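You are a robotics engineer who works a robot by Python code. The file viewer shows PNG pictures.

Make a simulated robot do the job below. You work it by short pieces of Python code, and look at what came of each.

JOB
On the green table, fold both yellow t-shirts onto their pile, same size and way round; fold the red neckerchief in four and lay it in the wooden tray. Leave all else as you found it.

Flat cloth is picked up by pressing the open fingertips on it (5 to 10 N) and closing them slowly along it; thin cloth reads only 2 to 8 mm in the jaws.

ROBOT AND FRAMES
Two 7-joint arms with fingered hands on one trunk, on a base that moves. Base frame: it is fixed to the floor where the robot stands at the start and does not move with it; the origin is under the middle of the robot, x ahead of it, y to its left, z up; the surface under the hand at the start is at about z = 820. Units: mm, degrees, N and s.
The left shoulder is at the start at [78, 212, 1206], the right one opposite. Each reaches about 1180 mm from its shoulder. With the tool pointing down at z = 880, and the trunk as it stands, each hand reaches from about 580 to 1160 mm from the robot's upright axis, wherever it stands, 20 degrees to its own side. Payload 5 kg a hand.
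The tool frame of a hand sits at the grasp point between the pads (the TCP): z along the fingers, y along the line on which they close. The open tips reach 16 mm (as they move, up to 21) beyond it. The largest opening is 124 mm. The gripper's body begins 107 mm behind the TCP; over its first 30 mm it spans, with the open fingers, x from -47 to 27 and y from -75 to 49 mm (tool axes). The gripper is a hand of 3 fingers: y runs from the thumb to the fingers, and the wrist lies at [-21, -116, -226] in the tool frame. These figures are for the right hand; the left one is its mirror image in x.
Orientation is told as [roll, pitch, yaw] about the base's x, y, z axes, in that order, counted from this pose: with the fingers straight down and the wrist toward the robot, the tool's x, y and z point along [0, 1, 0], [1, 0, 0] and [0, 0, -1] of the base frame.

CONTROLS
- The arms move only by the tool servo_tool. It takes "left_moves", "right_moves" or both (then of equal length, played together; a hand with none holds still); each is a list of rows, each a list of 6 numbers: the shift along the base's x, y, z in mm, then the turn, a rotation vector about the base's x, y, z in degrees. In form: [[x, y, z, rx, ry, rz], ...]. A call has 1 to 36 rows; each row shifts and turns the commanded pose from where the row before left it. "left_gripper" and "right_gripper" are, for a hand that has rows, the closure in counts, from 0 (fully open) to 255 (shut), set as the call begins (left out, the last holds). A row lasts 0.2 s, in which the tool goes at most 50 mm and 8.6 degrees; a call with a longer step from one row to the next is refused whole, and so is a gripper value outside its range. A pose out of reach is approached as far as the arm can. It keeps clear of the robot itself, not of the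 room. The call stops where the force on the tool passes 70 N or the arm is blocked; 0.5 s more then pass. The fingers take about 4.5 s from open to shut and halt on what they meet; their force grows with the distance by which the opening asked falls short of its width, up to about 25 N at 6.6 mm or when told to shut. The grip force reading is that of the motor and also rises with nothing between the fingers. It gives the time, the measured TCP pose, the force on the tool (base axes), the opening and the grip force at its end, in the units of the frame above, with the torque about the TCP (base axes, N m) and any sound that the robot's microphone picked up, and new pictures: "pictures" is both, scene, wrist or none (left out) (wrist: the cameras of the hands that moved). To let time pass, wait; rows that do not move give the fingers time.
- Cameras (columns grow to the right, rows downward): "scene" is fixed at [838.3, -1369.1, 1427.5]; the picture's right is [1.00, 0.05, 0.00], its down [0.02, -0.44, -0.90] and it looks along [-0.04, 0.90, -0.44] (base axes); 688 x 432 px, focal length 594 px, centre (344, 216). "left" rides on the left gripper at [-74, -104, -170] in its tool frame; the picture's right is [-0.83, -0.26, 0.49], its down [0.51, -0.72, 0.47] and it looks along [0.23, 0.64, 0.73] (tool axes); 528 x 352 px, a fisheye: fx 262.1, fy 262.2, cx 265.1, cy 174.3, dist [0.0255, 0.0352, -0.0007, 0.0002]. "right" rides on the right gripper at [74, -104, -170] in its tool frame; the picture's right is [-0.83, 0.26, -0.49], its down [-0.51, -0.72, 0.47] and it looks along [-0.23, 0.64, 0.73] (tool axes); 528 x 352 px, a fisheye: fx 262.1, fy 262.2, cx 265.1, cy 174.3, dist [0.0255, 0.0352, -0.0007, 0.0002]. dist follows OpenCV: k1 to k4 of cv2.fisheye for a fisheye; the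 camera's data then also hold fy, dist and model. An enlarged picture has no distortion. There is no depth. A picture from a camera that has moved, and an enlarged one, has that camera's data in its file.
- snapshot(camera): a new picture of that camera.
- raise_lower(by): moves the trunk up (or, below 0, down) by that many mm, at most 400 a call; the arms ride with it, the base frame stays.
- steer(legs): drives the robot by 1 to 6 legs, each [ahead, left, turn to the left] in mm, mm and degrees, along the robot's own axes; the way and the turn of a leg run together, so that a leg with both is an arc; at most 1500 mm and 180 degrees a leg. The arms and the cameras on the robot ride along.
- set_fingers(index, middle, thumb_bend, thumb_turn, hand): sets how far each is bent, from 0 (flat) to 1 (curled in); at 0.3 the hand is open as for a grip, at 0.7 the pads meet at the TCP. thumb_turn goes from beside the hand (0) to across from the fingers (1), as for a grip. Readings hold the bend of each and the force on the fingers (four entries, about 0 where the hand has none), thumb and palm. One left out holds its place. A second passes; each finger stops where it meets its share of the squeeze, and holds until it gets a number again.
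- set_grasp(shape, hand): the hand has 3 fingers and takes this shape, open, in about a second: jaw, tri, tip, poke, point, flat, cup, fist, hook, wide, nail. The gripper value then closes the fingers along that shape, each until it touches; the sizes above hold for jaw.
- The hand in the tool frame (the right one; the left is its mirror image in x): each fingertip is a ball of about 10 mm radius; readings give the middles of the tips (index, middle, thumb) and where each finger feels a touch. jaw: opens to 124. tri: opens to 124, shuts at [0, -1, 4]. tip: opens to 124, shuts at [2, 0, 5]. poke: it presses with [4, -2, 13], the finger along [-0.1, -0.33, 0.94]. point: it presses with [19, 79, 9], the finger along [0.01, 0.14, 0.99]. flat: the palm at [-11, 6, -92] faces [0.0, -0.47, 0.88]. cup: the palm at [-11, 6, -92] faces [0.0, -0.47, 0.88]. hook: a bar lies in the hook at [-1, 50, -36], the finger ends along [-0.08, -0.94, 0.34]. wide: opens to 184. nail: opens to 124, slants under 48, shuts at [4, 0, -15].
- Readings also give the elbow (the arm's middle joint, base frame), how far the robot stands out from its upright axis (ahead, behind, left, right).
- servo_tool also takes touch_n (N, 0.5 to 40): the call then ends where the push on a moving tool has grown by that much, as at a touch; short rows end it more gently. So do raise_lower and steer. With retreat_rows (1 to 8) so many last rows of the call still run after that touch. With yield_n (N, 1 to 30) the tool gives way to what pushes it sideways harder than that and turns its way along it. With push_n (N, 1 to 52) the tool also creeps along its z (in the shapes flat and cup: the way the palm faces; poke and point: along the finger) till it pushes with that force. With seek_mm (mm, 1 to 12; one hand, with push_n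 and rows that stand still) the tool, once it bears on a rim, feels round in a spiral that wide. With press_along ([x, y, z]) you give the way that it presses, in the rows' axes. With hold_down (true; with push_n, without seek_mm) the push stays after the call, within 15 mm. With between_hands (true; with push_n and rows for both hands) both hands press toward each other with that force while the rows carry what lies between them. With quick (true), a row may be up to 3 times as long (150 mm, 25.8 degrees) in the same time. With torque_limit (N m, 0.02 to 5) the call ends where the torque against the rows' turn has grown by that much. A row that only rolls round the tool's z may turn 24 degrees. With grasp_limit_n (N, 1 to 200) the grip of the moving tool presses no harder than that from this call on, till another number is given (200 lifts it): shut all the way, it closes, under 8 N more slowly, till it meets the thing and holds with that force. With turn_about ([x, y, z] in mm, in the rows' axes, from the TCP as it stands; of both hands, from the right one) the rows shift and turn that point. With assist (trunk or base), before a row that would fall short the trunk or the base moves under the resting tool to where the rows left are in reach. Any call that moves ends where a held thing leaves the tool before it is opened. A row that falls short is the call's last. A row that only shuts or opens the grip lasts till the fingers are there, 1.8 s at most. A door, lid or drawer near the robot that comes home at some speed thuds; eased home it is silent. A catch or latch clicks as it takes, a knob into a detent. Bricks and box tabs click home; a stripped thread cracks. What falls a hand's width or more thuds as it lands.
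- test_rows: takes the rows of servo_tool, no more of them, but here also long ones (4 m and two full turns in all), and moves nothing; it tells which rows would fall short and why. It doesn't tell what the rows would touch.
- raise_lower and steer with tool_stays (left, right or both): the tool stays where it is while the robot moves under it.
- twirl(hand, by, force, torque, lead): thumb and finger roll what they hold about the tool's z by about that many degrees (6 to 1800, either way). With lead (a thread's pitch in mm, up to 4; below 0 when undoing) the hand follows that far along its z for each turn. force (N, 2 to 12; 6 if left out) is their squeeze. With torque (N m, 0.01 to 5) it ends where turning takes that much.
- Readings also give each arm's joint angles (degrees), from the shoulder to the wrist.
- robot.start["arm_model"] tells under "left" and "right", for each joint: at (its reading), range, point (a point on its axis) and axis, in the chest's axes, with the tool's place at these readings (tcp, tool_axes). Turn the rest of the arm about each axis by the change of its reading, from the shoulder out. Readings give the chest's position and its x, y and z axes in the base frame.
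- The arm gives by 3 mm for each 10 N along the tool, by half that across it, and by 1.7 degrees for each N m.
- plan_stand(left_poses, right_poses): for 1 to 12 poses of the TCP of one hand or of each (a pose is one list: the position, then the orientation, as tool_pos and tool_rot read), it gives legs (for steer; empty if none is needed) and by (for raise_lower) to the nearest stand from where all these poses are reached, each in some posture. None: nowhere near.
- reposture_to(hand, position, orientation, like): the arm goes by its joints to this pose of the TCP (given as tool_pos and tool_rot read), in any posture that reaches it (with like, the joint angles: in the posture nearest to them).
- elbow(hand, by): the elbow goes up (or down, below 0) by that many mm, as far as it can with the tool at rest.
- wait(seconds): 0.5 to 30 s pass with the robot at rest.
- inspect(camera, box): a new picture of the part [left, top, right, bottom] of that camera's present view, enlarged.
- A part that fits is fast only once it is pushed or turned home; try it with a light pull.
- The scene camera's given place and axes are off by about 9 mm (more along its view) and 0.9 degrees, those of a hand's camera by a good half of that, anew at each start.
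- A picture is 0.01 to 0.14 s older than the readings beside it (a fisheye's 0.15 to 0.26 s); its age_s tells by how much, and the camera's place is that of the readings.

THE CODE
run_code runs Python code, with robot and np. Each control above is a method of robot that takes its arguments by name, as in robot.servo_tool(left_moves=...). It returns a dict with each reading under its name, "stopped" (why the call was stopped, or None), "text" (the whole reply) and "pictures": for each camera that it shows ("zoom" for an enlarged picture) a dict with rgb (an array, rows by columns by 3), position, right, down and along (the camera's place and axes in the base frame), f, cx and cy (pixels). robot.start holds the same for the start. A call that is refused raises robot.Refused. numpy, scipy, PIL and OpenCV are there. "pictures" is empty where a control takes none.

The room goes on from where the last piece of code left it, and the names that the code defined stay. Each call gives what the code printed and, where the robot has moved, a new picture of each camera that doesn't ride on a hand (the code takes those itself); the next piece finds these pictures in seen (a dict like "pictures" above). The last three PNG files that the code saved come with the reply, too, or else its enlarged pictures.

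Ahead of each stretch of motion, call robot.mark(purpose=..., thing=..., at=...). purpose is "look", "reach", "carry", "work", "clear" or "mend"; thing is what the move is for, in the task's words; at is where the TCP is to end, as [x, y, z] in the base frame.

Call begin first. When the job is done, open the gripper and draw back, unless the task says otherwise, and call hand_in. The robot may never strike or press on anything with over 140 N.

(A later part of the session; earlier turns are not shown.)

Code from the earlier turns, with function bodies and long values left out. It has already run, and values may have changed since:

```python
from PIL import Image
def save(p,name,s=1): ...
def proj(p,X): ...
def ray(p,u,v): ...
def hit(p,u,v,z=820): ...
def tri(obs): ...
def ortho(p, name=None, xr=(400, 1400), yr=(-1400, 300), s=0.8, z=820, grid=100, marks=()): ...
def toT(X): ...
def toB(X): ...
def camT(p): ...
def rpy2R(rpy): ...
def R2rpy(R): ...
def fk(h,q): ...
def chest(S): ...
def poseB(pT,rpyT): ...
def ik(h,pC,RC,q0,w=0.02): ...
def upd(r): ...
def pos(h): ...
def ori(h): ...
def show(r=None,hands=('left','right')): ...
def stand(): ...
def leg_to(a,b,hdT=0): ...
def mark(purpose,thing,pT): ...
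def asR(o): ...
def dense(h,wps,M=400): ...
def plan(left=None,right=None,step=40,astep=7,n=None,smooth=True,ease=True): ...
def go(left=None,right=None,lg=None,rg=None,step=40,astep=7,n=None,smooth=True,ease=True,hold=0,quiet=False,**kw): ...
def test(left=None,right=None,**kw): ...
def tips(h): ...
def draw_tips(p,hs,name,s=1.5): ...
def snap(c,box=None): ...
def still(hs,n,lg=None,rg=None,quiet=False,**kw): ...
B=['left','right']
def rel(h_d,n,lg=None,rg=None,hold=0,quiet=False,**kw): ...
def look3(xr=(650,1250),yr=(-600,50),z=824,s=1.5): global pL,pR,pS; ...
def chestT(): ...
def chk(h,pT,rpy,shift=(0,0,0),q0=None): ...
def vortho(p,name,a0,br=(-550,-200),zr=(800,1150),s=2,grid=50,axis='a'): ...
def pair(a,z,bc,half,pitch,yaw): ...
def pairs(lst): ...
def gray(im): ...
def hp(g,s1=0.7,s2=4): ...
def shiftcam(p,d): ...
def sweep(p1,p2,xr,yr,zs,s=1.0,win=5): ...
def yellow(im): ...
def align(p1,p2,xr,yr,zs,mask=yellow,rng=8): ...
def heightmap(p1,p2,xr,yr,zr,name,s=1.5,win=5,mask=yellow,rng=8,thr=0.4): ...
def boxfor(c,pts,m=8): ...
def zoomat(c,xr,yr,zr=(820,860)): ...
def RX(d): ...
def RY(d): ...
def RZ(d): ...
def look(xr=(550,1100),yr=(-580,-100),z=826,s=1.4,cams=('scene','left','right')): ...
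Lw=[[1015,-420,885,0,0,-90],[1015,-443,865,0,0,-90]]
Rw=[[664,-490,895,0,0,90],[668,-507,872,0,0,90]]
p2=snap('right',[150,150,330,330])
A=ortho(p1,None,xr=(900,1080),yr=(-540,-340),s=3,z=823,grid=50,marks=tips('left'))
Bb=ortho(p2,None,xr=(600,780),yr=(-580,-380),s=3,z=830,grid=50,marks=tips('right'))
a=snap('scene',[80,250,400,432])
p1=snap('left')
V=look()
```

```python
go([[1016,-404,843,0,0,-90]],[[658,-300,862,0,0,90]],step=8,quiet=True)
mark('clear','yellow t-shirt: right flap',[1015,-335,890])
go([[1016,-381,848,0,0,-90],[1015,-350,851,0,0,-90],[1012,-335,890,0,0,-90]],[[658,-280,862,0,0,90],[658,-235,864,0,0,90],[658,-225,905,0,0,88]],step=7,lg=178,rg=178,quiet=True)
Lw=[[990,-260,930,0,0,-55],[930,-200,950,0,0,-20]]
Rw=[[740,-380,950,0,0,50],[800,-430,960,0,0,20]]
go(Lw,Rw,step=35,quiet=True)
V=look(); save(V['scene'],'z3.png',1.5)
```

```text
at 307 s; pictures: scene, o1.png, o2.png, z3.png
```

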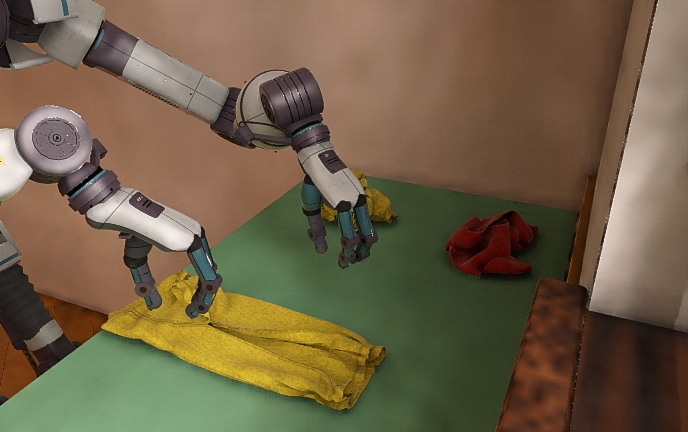

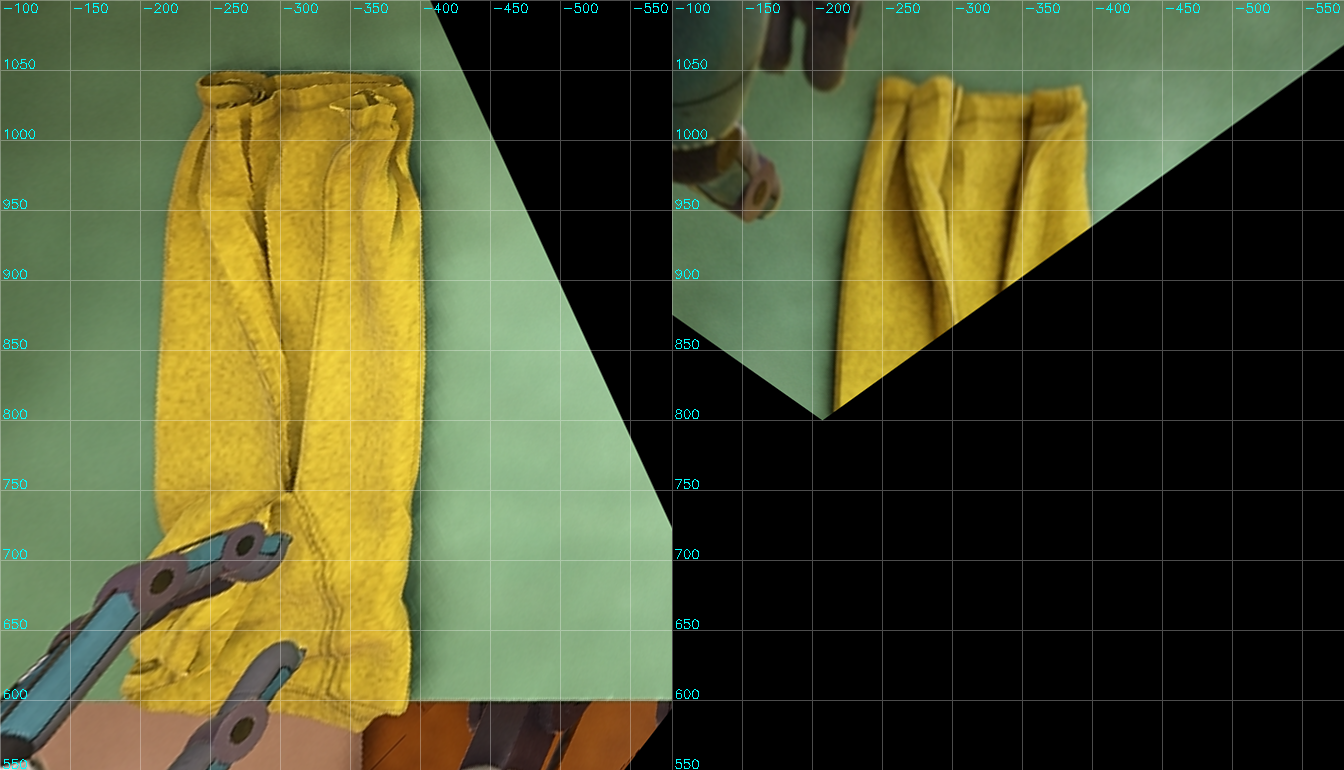

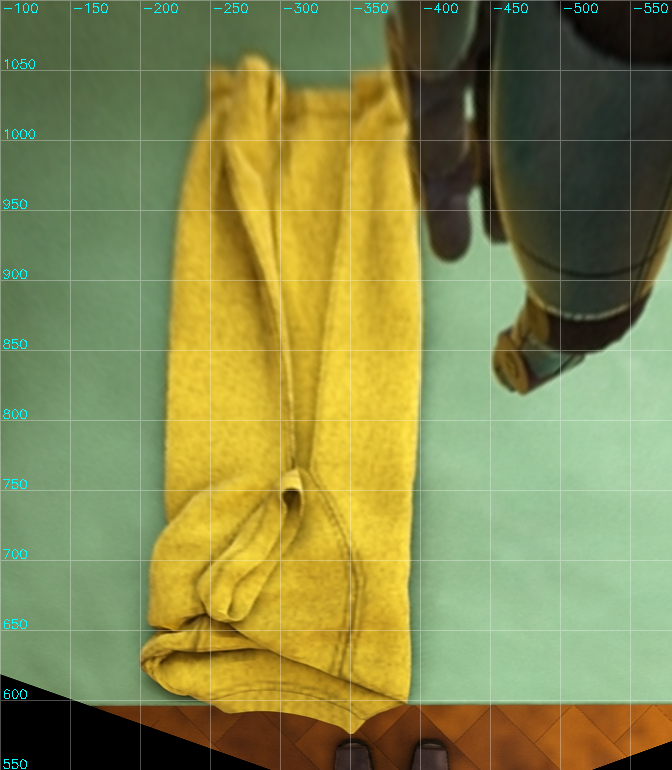

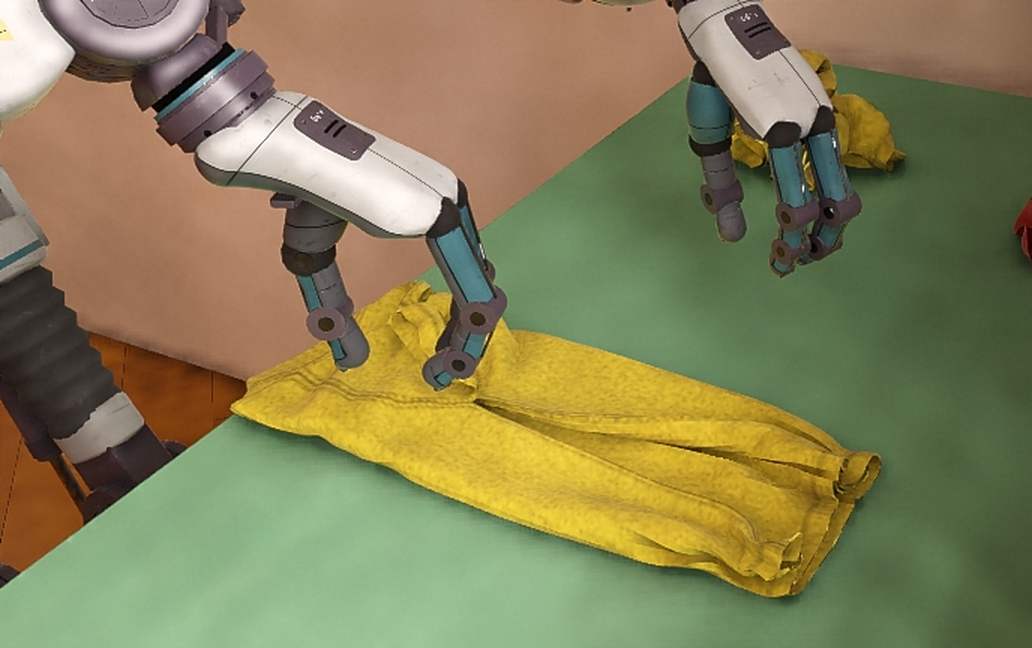

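```python
st=stand()
for (sa,sb) in [(45,-480),(45,-400)]:
  sh=(sa-st[0],sb-st[1],0); print('stand',sa,sb)
  for h,sg in (('left',1),('right',-1)):
    q=None
    for a_,bc,z_,pit,yw in [(575,-298,840,10,25),(1010,-298,835,0,18),(800,-298,990,-10,18),(615,-298,860,-10,18),(545,-298,815,-55,14),(585,-298,815,-55,14),(585,-298,815,-70,14),(680,-298,1090,-30,14),(660,-755,1090,-25,14),(860,-775,880,20,14),(860,-775,880,40,14)]:
        o=chk(h,[a_,bc+sg*75,z_],[0,pit,-sg*yw],shift=sh,q0=q); q=o[0]; print(h,(a_,bc,z_,pit,yw),o)
```

```text
stand 45 -480
left (575, -298, 840, 10, 25) ([47.0, 66.0, -45.0, 127.0, 49.0, -66.0, 29.0], 0.0, 0.0, [215.0, 153.0, 1101.0])
left (1010, -298, 835, 0, 18) ([78.0, 28.0, -48.0, 57.0, 54.0, -55.0, -2.0], 0.0, 0.0, [474.0, -69.0, 1069.0])
left (800, -298, 990, -10, 18) ([62.0, 54.0, -37.0, 111.0, 48.0, -63.0, 25.0], 0.0, 0.0, [316.0, 99.0, 1078.0])
left (615, -298, 860, -10, 18) ([33.0, 67.0, -34.0, 130.0, 28.0, -50.0, 43.0], 0.0, 0.0, [167.0, 160.0, 1096.0])
left (545, -298, 815, -55, 14) ([19.0, 70.0, -57.0, 123.0, -85.0, -55.0, 130.0], 0.0, 0.0, [110.0, 167.0, 1100.0])
left (585, -298, 815, -55, 14) ([22.0, 68.0, -56.0, 120.0, -83.0, -51.0, 130.0], 0.0, 0.0, [122.0, 159.0, 1085.0])
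left (585, -298, 815, -70, 14) ([23.0, 63.0, -59.0, 111.0, -102.0, -63.0, 142.0], 0.0, 0.0, [122.0, 138.0, 1045.0])
left (680, -298, 1090, -30, 14) ([67.0, 80.0, -52.0, 138.0, 24.0, -47.0, 65.0], 0.0, 0.0, [198.0, 192.0, 1226.0])
left (660, -755, 1090, -25, 14) ([85.0, 13.0, -72.0, 123.0, 9.0, -99.0, 69.0], 0.0, 0.0, [528.0, -202.0, 1084.0])
left (860, -775, 880, 20, 14) ([85.0, -6.0, -59.0, 55.0, 38.0, -85.0, 35.0], 0.0, 0.0, [530.0, -353.0, 1090.0])
left (860, -775, 880, 40, 14) ([99.0, -22.0, -73.0, 10.0, 67.0, -83.0, 18.0], 3.5, 1.8, [524.0, -484.0, 1205.0])
right (575, -298, 840, 10, 25) ([74.0, 24.0, -78.0, 118.0, 33.0, -88.0, 60.0], 0.0, 0.0, [460.0, -859.0, 1016.0])
right (1010, -298, 835, 0, 18) ([89.0, 2.0, -70.0, 44.0, 44.0, -52.0, 27.0], 0.0, 0.0, [546.0, -682.0, 1110.0])
right (800, -298, 990, -10, 18) ([83.0, 21.0, -66.0, 104.0, 27.0, -79.0, 53.0], 0.0, 0.0, [507.0, -840.0, 1077.0])
right (615, -298, 860, -10, 18) ([67.0, 26.0, -76.0, 122.0, 8.0, -84.0, 66.0], 0.0, 0.0, [422.0, -873.0, 981.0])
right (545, -298, 815, -55, 14) ([58.0, 28.0, -102.0, 117.0, -63.0, -85.0, 97.0], 0.0, 0.0, [354.0, -888.0, 930.0])
right (585, -298, 815, -55, 14) ([60.0, 28.0, -100.0, 114.0, -60.0, -82.0, 98.0], 0.0, 0.0, [369.0, -888.0, 941.0])
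right (585, -298, 815, -70, 14) ([60.0, 26.0, -104.0, 106.0, -77.0, -86.0, 107.0], 0.0, 0.0, [366.0, -872.0, 931.0])
right (680, -298, 1090, -30, 14) ([87.0, 26.0, -75.0, 130.0, 8.0, -92.0, 73.0], 0.0, 0.0, [510.0, -871.0, 1110.0])
right (660, -755, 1090, -25, 14) ([25.0, 49.0, 13.0, 134.0, 49.0, -68.0, 16.0], 0.0, 0.0, [152.0, -1064.0, 987.0])
right (860, -775, 880, 20, 14) ([65.0, 30.0, -19.0, 76.0, 39.0, -93.0, -4.0], 0.0, 0.0, [412.0, -926.0, 1006.0])
right (860, -775, 880, 40, 14) ([77.0, 24.0, -27.0, 55.0, 36.0, -105.0, -8.0], 0.0, 0.0, [482.0, -880.0, 1063.0])
stand 45 -400
left (575, -298, 840, 10, 25) ([48.0, 55.0, -46.0, 129.0, 42.0, -76.0, 33.0], 0.0, 0.0, [255.0, 183.0, 1035.0])
left (1010, -298, 835, 0, 18) ([78.0, 23.0, -47.0, 59.0, 47.0, -57.0, 4.0], 0.0, 0.0, [485.0, -29.0, 1055.0])
left (800, -298, 990, -10, 18) ([63.0, 44.0, -38.0, 113.0, 40.0, -71.0, 28.0], 0.0, 0.0, [355.0, 125.0, 1037.0])
left (615, -298, 860, -10, 18) ([36.0, 55.0, -37.0, 132.0, 22.0, -62.0, 42.0], 0.0, 0.0, [197.0, 186.0, 1013.0])
left (545, -298, 815, -55, 14) ([16.0, 60.0, -53.0, 125.0, -82.0, -50.0, 117.0], 0.0, 0.0, [92.0, 205.0, 1024.0])
left (585, -298, 815, -55, 14) ([20.0, 58.0, -52.0, 122.0, -79.0, -47.0, 116.0], 0.0, 0.0, [111.0, 197.0, 1012.0])
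left (585, -298, 815, -70, 14) ([22.0, 54.0, -57.0, 113.0, -101.0, -58.0, 133.0], 0.0, 0.0, [118.0, 178.0, 988.0])
left (680, -298, 1090, -30, 14) ([72.0, 68.0, -56.0, 140.0, 20.0, -60.0, 65.0], 0.0, 0.0, [274.0, 238.0, 1171.0])
left (660, -755, 1090, -25, 14) ([86.0, 3.0, -74.0, 114.0, 7.0, -100.0, 70.0], 0.0, 0.0, [536.0, -202.0, 1088.0])
left (860, -775, 880, 20, 14) ([88.0, -17.0, -57.0, 40.0, 35.0, -80.0, 34.0], 0.0, 0.0, [518.0, -362.0, 1122.0])
left (860, -775, 880, 40, 14) ([101.0, -22.0, -89.0, 18.0, 82.0, -76.0, 28.0], 16.7, 8.2, [523.0, -406.0, 1205.0])
right (575, -298, 840, 10, 25) ([72.0, 34.0, -76.0, 123.0, 35.0, -84.0, 57.0], 0.0, 0.0, [427.0, -855.0, 1031.0])
right (1010, -298, 835, 0, 18) ([87.0, 11.0, -69.0, 52.0, 46.0, -53.0, 25.0], 0.0, 0.0, [539.0, -673.0, 1101.0])
right (800, -298, 990, -10, 18) ([81.0, 30.0, -64.0, 109.0, 31.0, -76.0, 50.0], 0.0, 0.0, [477.0, -828.0, 1081.0])
right (615, -298, 860, -10, 18) ([64.0, 36.0, -72.0, 127.0, 10.0, -79.0, 63.0], 0.0, 0.0, [382.0, -868.0, 994.0])
right (545, -298, 815, -55, 14) ([52.0, 39.0, -96.0, 122.0, -67.0, -77.0, 99.0], 0.0, 0.0, [297.0, -887.0, 946.0])
right (585, -298, 815, -55, 14) ([55.0, 38.0, -94.0, 119.0, -64.0, -75.0, 100.0], 0.0, 0.0, [313.0, -884.0, 953.0])
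right (585, -298, 815, -70, 14) ([54.0, 36.0, -98.0, 110.0, -83.0, -80.0, 111.0], 0.0, 0.0, [314.0, -867.0, 941.0])
right (680, -298, 1090, -30, 14) ([89.0, 37.0, -76.0, 135.0, 11.0, -86.0, 74.0], 0.0, 0.0, [473.0, -879.0, 1139.0])
right (660, -755, 1090, -25, 14) ([24.0, 42.0, 25.0, 128.0, 57.0, -73.0, 0.0], 0.0, 0.0, [146.0, -950.0, 948.0])
right (860, -775, 880, 20, 14) ([65.0, 30.0, -11.0, 70.0, 36.0, -94.0, -14.0], 0.0, 0.0, [409.0, -853.0, 1009.0])
right (860, -775, 880, 40, 14) ([78.0, 26.0, -20.0, 49.0, 30.0, -104.0, -18.0], 0.0, 0.0, [482.0, -813.0, 1074.0])
at 307 s; pictures: none, as the robot has not moved
```

```python
mark('reach','yellow t-shirt: shoulders',[630,-215,850])
r=upd(robot.steer(legs=[leg_to(45,-480)])); print(stand())
Lw=[[700,-250,930,0,10,-25],[637,-216,880,0,14,-25]]
Rw=[[640,-440,920,0,10,25],[625,-382,880,0,14,25]]
go(Lw,Rw,step=35,quiet=True); print(tips('left'),tips('right'))
V=look(xr=(540,780),yr=(-440,-160),z=830,s=2.4,cams=('left','right')); save(V['left'],'z1.png',1.5)
a=snap('scene',[70,250,250,360]); save(a,'z3.png',1.5)
```

```text
[ 4.06560608e+01 -4.84229713e+02  3.00000000e-01]
[[ 657.7 -234.2  868.5]
 [ 667.4 -213.7  867.1]
 [ 609.7 -203.6  882.5]] [[ 646.6 -364.6  867.9]
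 [ 656.9 -385.7  867.7]
 [ 598.  -395.4  883.9]]
at 312 s; pictures: scene, o1.png, z1.png, z3.png
```

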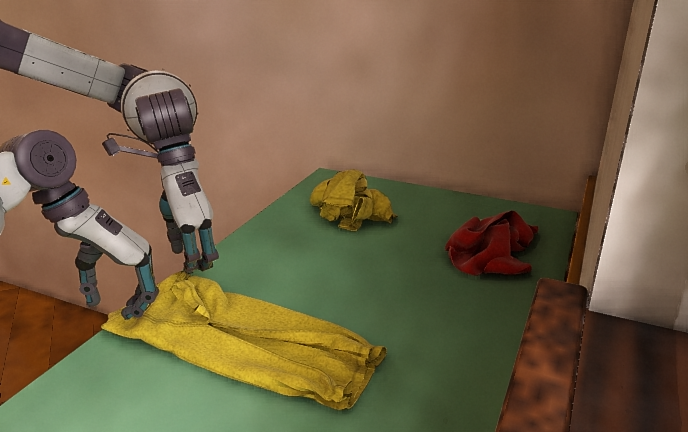

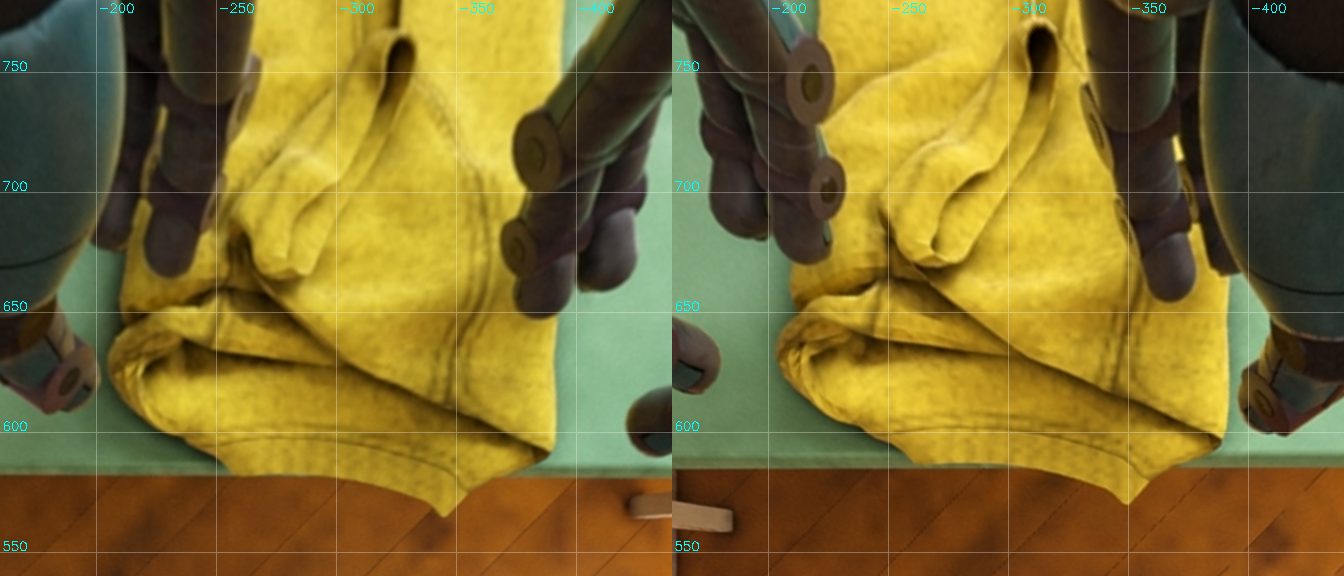

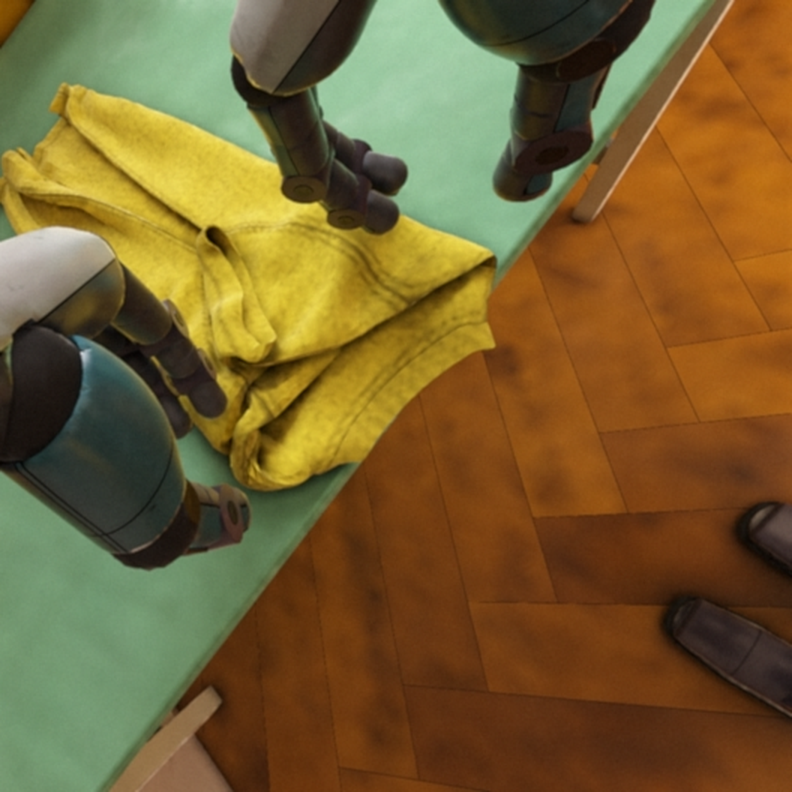

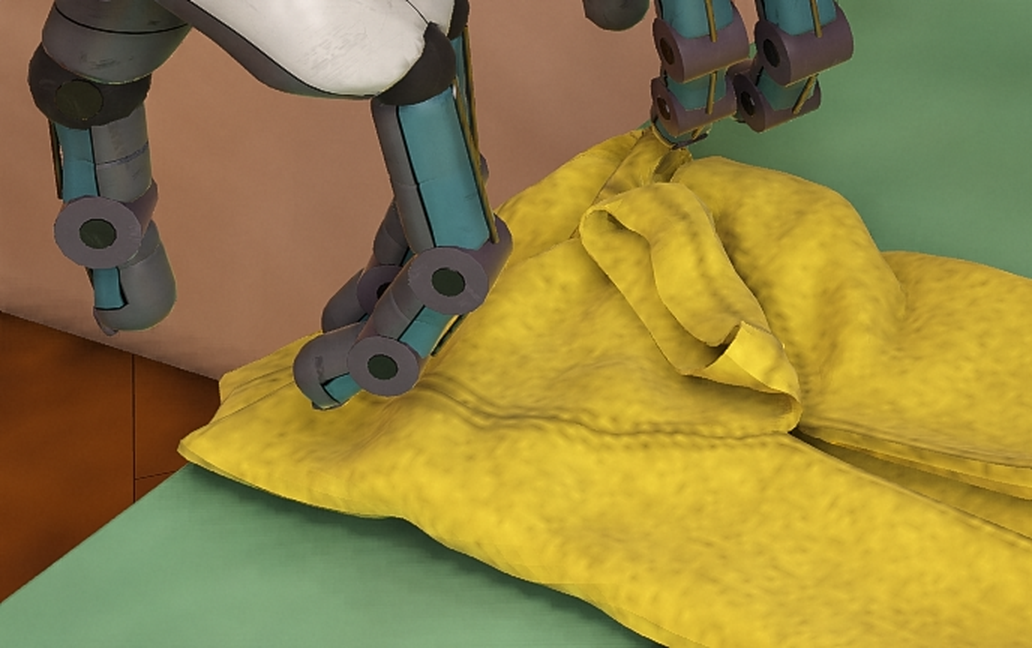

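```python
import inspect as _i
show()
P=look((520,1120),(-560,-40),825,1.3,('left','right'))
s=snap('scene'); save(s,'s.png',1.5)
```

```text
t 311.6 stopped: None
  left [ 637.3 -215.8  879.4] [ -0.1  14.1 -24.9] F [ 0.2 -0.3  0.5] w 35.5 gf 0.1 ff [0.1, 0.0, 0.1, 0.0, 0.1, 0.1] q [ 53.  57. -39. 119.  56. -78.  21.] el [ 264.  118. 1066.]
  right [ 625.7 -382.6  879.7] [-0.1 14.2 24.9] F [ 0.8 -0.1 -0.2] w 36.2 gf 0.0 ff [0.0, 0.0, 0.1, 0.0, 0.0, 0.0] q [ 80.  23. -75. 112.  43. -89.  55.] el [ 490. -853. 1055.]
at 312 s; pictures: o1.png, s.png
```

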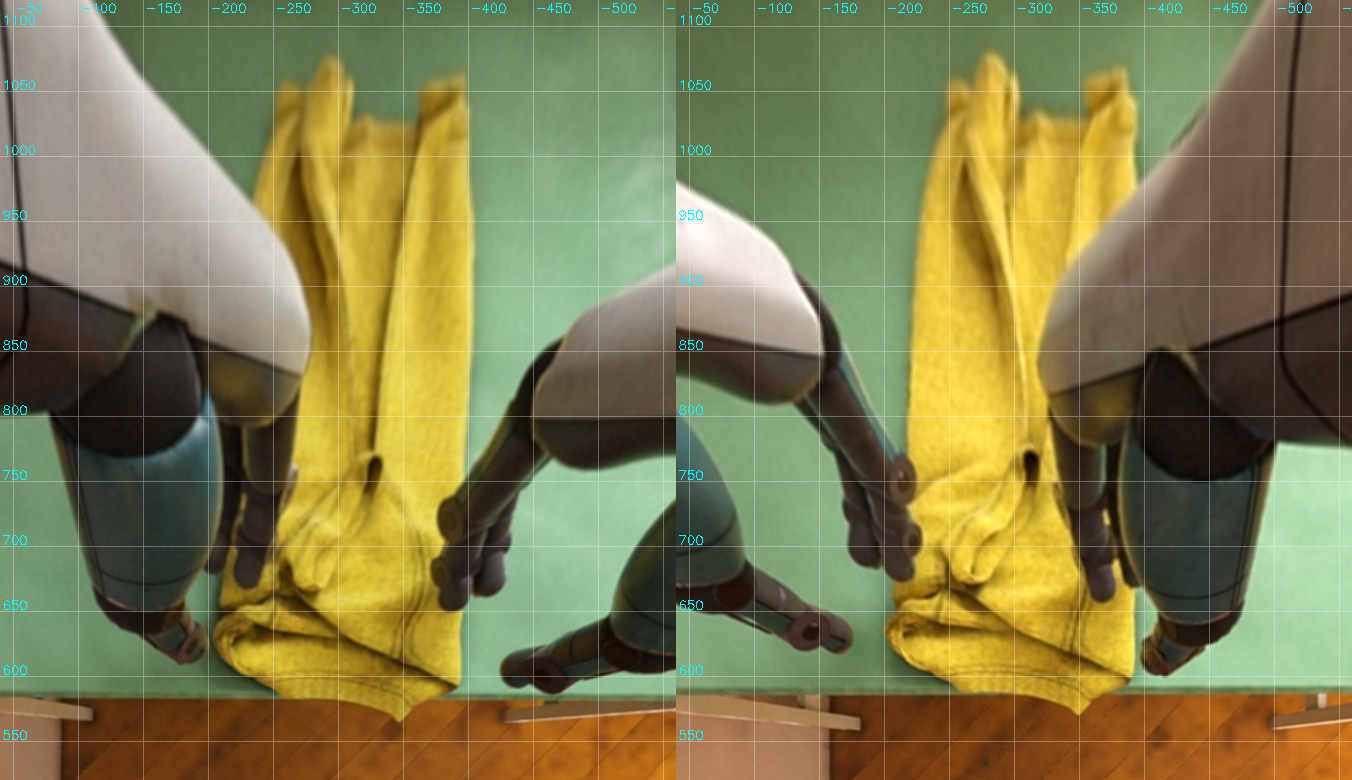

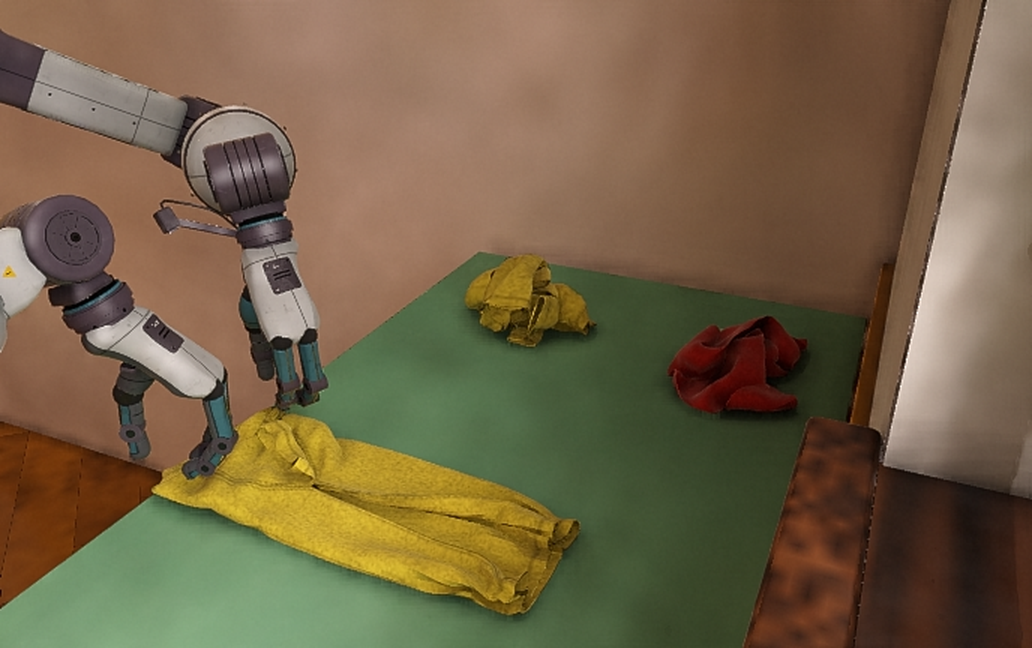

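```python
print(tips('left').round(),tips('right').round())
pl=zoomat('left',(560,780),(-410,-180),(820,860)); pr=zoomat('right',(560,780),(-410,-180),(820,860))
save(pl,'a.png',1.6); save(pr,'b.png',1.6)
Hf,_=heightmap(pl,pr,(560,790),(-420,-170),(815,880),'h.png',s=2.5)
```

```text
[[ 658. -234.  868.]
 [ 667. -214.  867.]
 [ 610. -204.  882.]] [[ 647. -365.  868.]
 [ 657. -386.  868.]
 [ 598. -395.  884.]]
align 0.64627355 5.0
at 312 s; pictures: a.png, b.png, h.png
```

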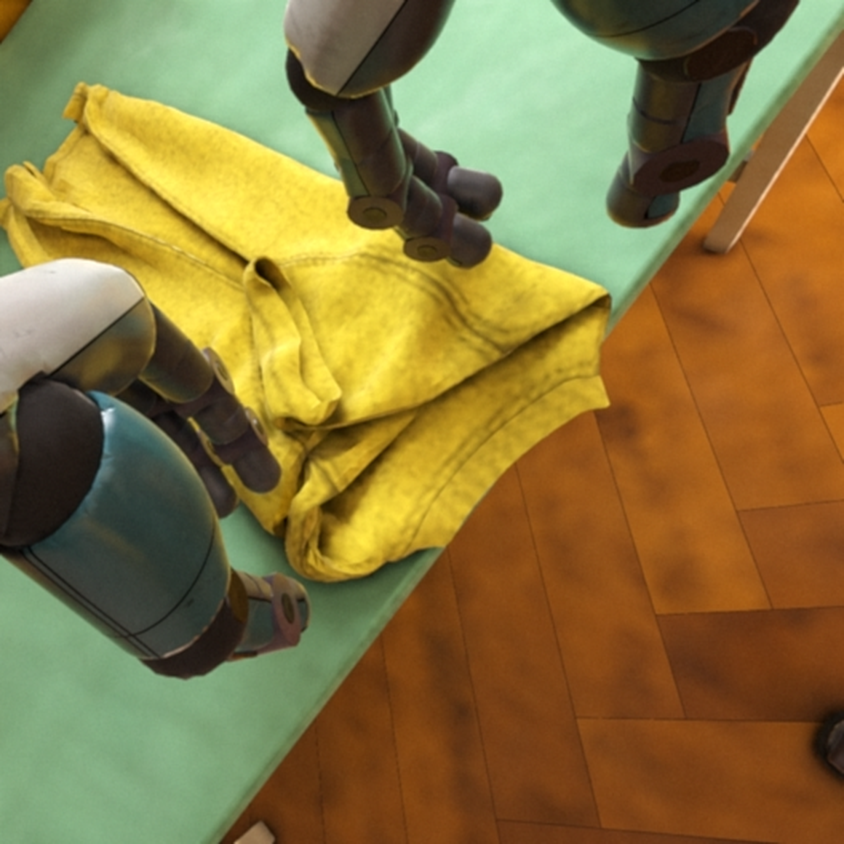

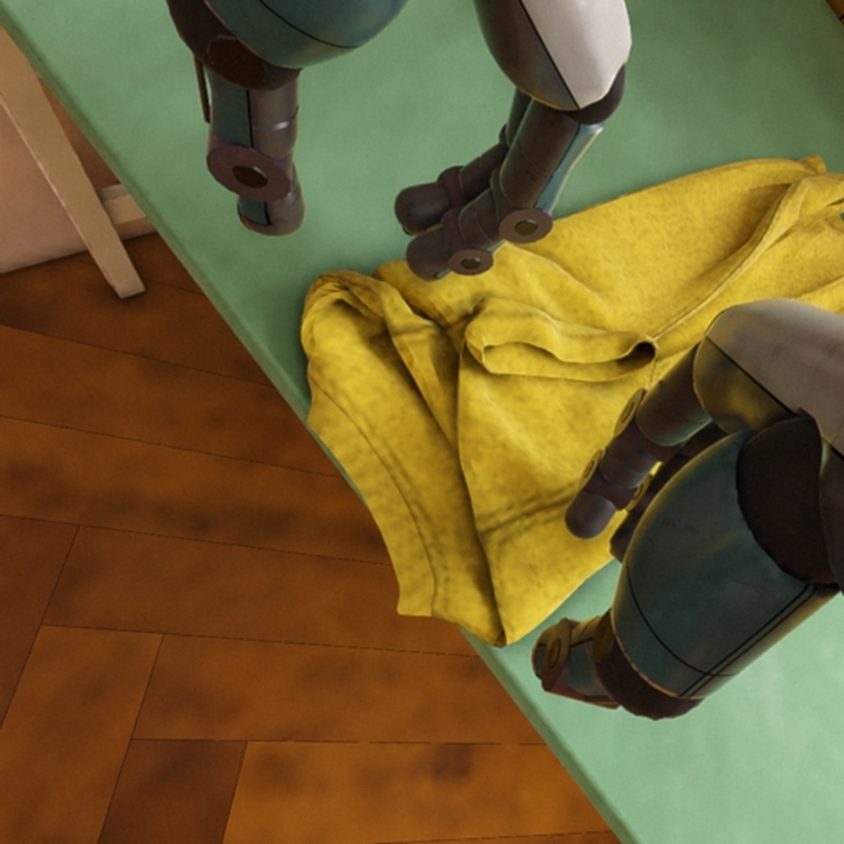

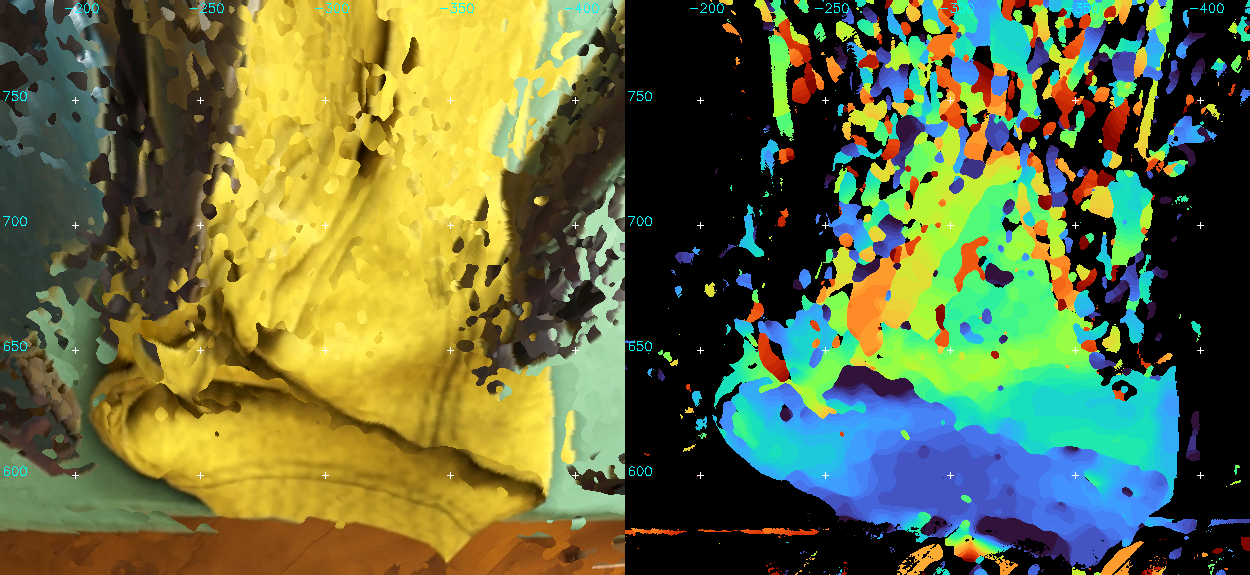

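```python
mark('work','yellow t-shirt',(580,-218,846))
go([[626,-218,855,0,14,-25]],[[620,-375,853,0,14,25]],step=15,quiet=True)
still(['left','right'],5,push_n=4)
rel({'left':[-46,0,0],'right':[-33,0,0]},6,push_n=4,hold=1)
print(tips('left').round(),tips('right').round())
```

```text
t 314.1 stopped: None
  left [ 624.8 -217.1  848.6] [  0.3  13.8 -24.8] F [ 0.2 -0.1  0.8] w 35.5 gf 0.1 ff [0.0, 0.1, 0.1, 0.0, 0.0, 0.0] q [ 50.  58. -40. 119.  53. -76.  21.] el [ 249.  119. 1058.]
  right [ 618.2 -375.1  845.7] [-0.1 13.7 24.9] F [ 0.5 -0.1  0.2] w 36.2 gf 0.1 ff [0.0, 0.0, 0.0, 0.0, 0.0, 0.0] q [ 77.  23. -76. 111.  40. -87.  56.] el [ 480. -849. 1037.]
t 316.0 stopped: None
  left [ 577.9 -217.2  846.8] [  0.3  13.8 -24.8] F [0.5 0.  0.7] w 35.5 gf 0.1 ff [0.1, 0.0, 0.1, 0.0, 0.0, 0.1] q [ 45.  62. -39. 126.  51. -74.  25.] el [ 219.  138. 1074.]
  right [ 584.1 -375.7  842. ] [-0.1 13.6 24.9] F [0.7 0.2 1.9] w 36.4 gf 0.1 ff [0.0, 0.1, 0.0, 0.0, 0.1, 0.0] q [ 75.  24. -77. 115.  38. -89.  58.] el [ 471. -853. 1026.]
[[ 598. -236.  836.]
 [ 608. -215.  835.]
 [ 550. -205.  850.]] [[ 604. -358.  830.]
 [ 615. -379.  830.]
 [ 556. -388.  846.]]
at 316 s; pictures: scene
```

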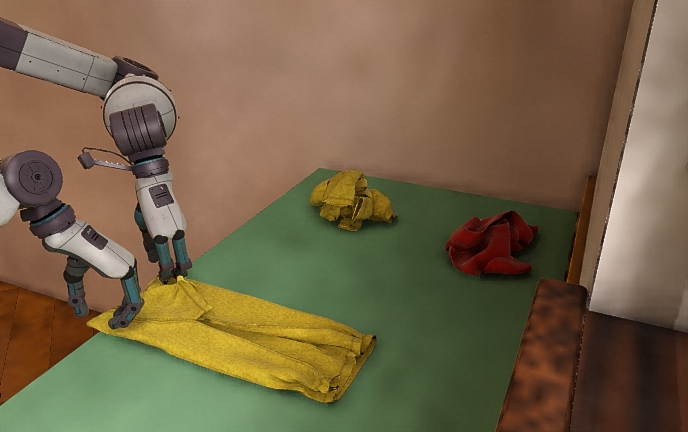

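```python
P=look((480,1080),(-560,-40),825,1.3,('left','right'))
pl=zoomat('left',(520,720),(-410,-180),(810,850)); pr=zoomat('right',(520,720),(-410,-180),(810,850))
Image.fromarray(np.hstack([pl['rgb'],pr['rgb']])).resize((1400,700)).save('a.png')
```

```text
at 316 s; pictures: o1.png, a.png
```

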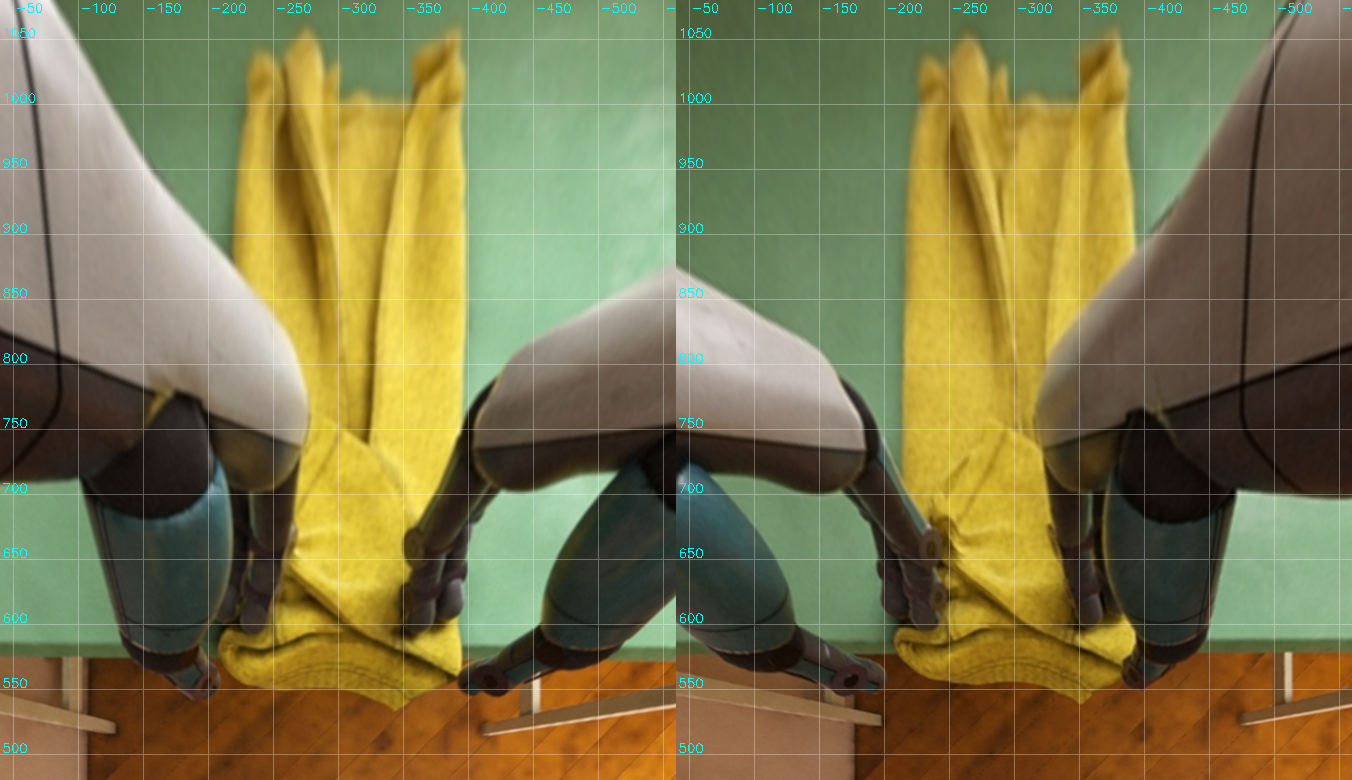

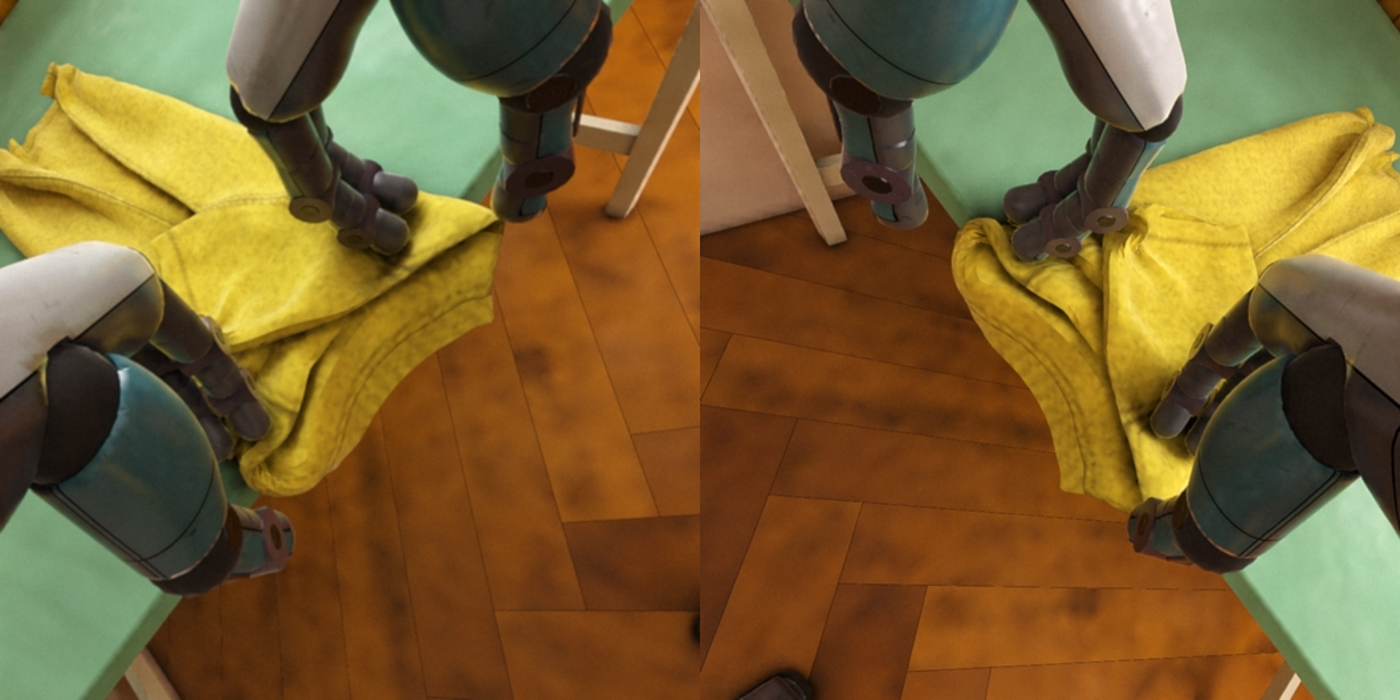

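```python
rel({'left':[-13,0,0],'right':[-6,0,0]},2,quiet=True)
mark('reach','yellow t-shirt',(975,-232,895))
Lw=[[570,-217,895,0,10,-24],[760,-222,925,0,3,-22],[965,-230,900,0,0,-20]]
Rw=[[582,-376,895,0,10,24],[765,-378,925,0,3,22],[965,-380,900,0,0,20]]
go(Lw,Rw,lg=165,rg=165)
pl=zoomat('left',(860,1050),(-420,-190),(815,860)); pr=zoomat('right',(860,1050),(-420,-190),(815,860))
Image.fromarray(np.hstack([pl['rgb'],pr['rgb']])).resize((1400,700)).save('a.png')
Hf,_=heightmap(pl,pr,(850,1060),(-420,-180),(815,875),'h.png',s=2.5)
P=look((480,1080),(-560,-40),825,1.3,('scene','right'))
```

```text
t 320.3 stopped: None
  left [ 964.8 -231.   900.3] [ -0.2   0.4 -20.4] F [-0.1 -0.2  0.2] w 42.3 gf 0.0 ff [0.1, 0.1, 0.0, 0.0, 0.0, 0.0] q [ 75.  32. -41.  72.  51. -65.   1.] el [ 448.  -39. 1057.]
  right [ 965.  -381.6  899.8] [ 0.   0.5 20.3] F [ 0.1 -0.3  0.1] w 44.3 gf 0.0 ff [0.0, 0.0, 0.1, 0.0, 0.0, 0.0] q [ 89.  10. -68.  63.  44. -62.  32.] el [ 546. -748. 1114.]
align 0.8090015 5.0
at 320 s; pictures: scene, a.png, h.png, o1.png
```

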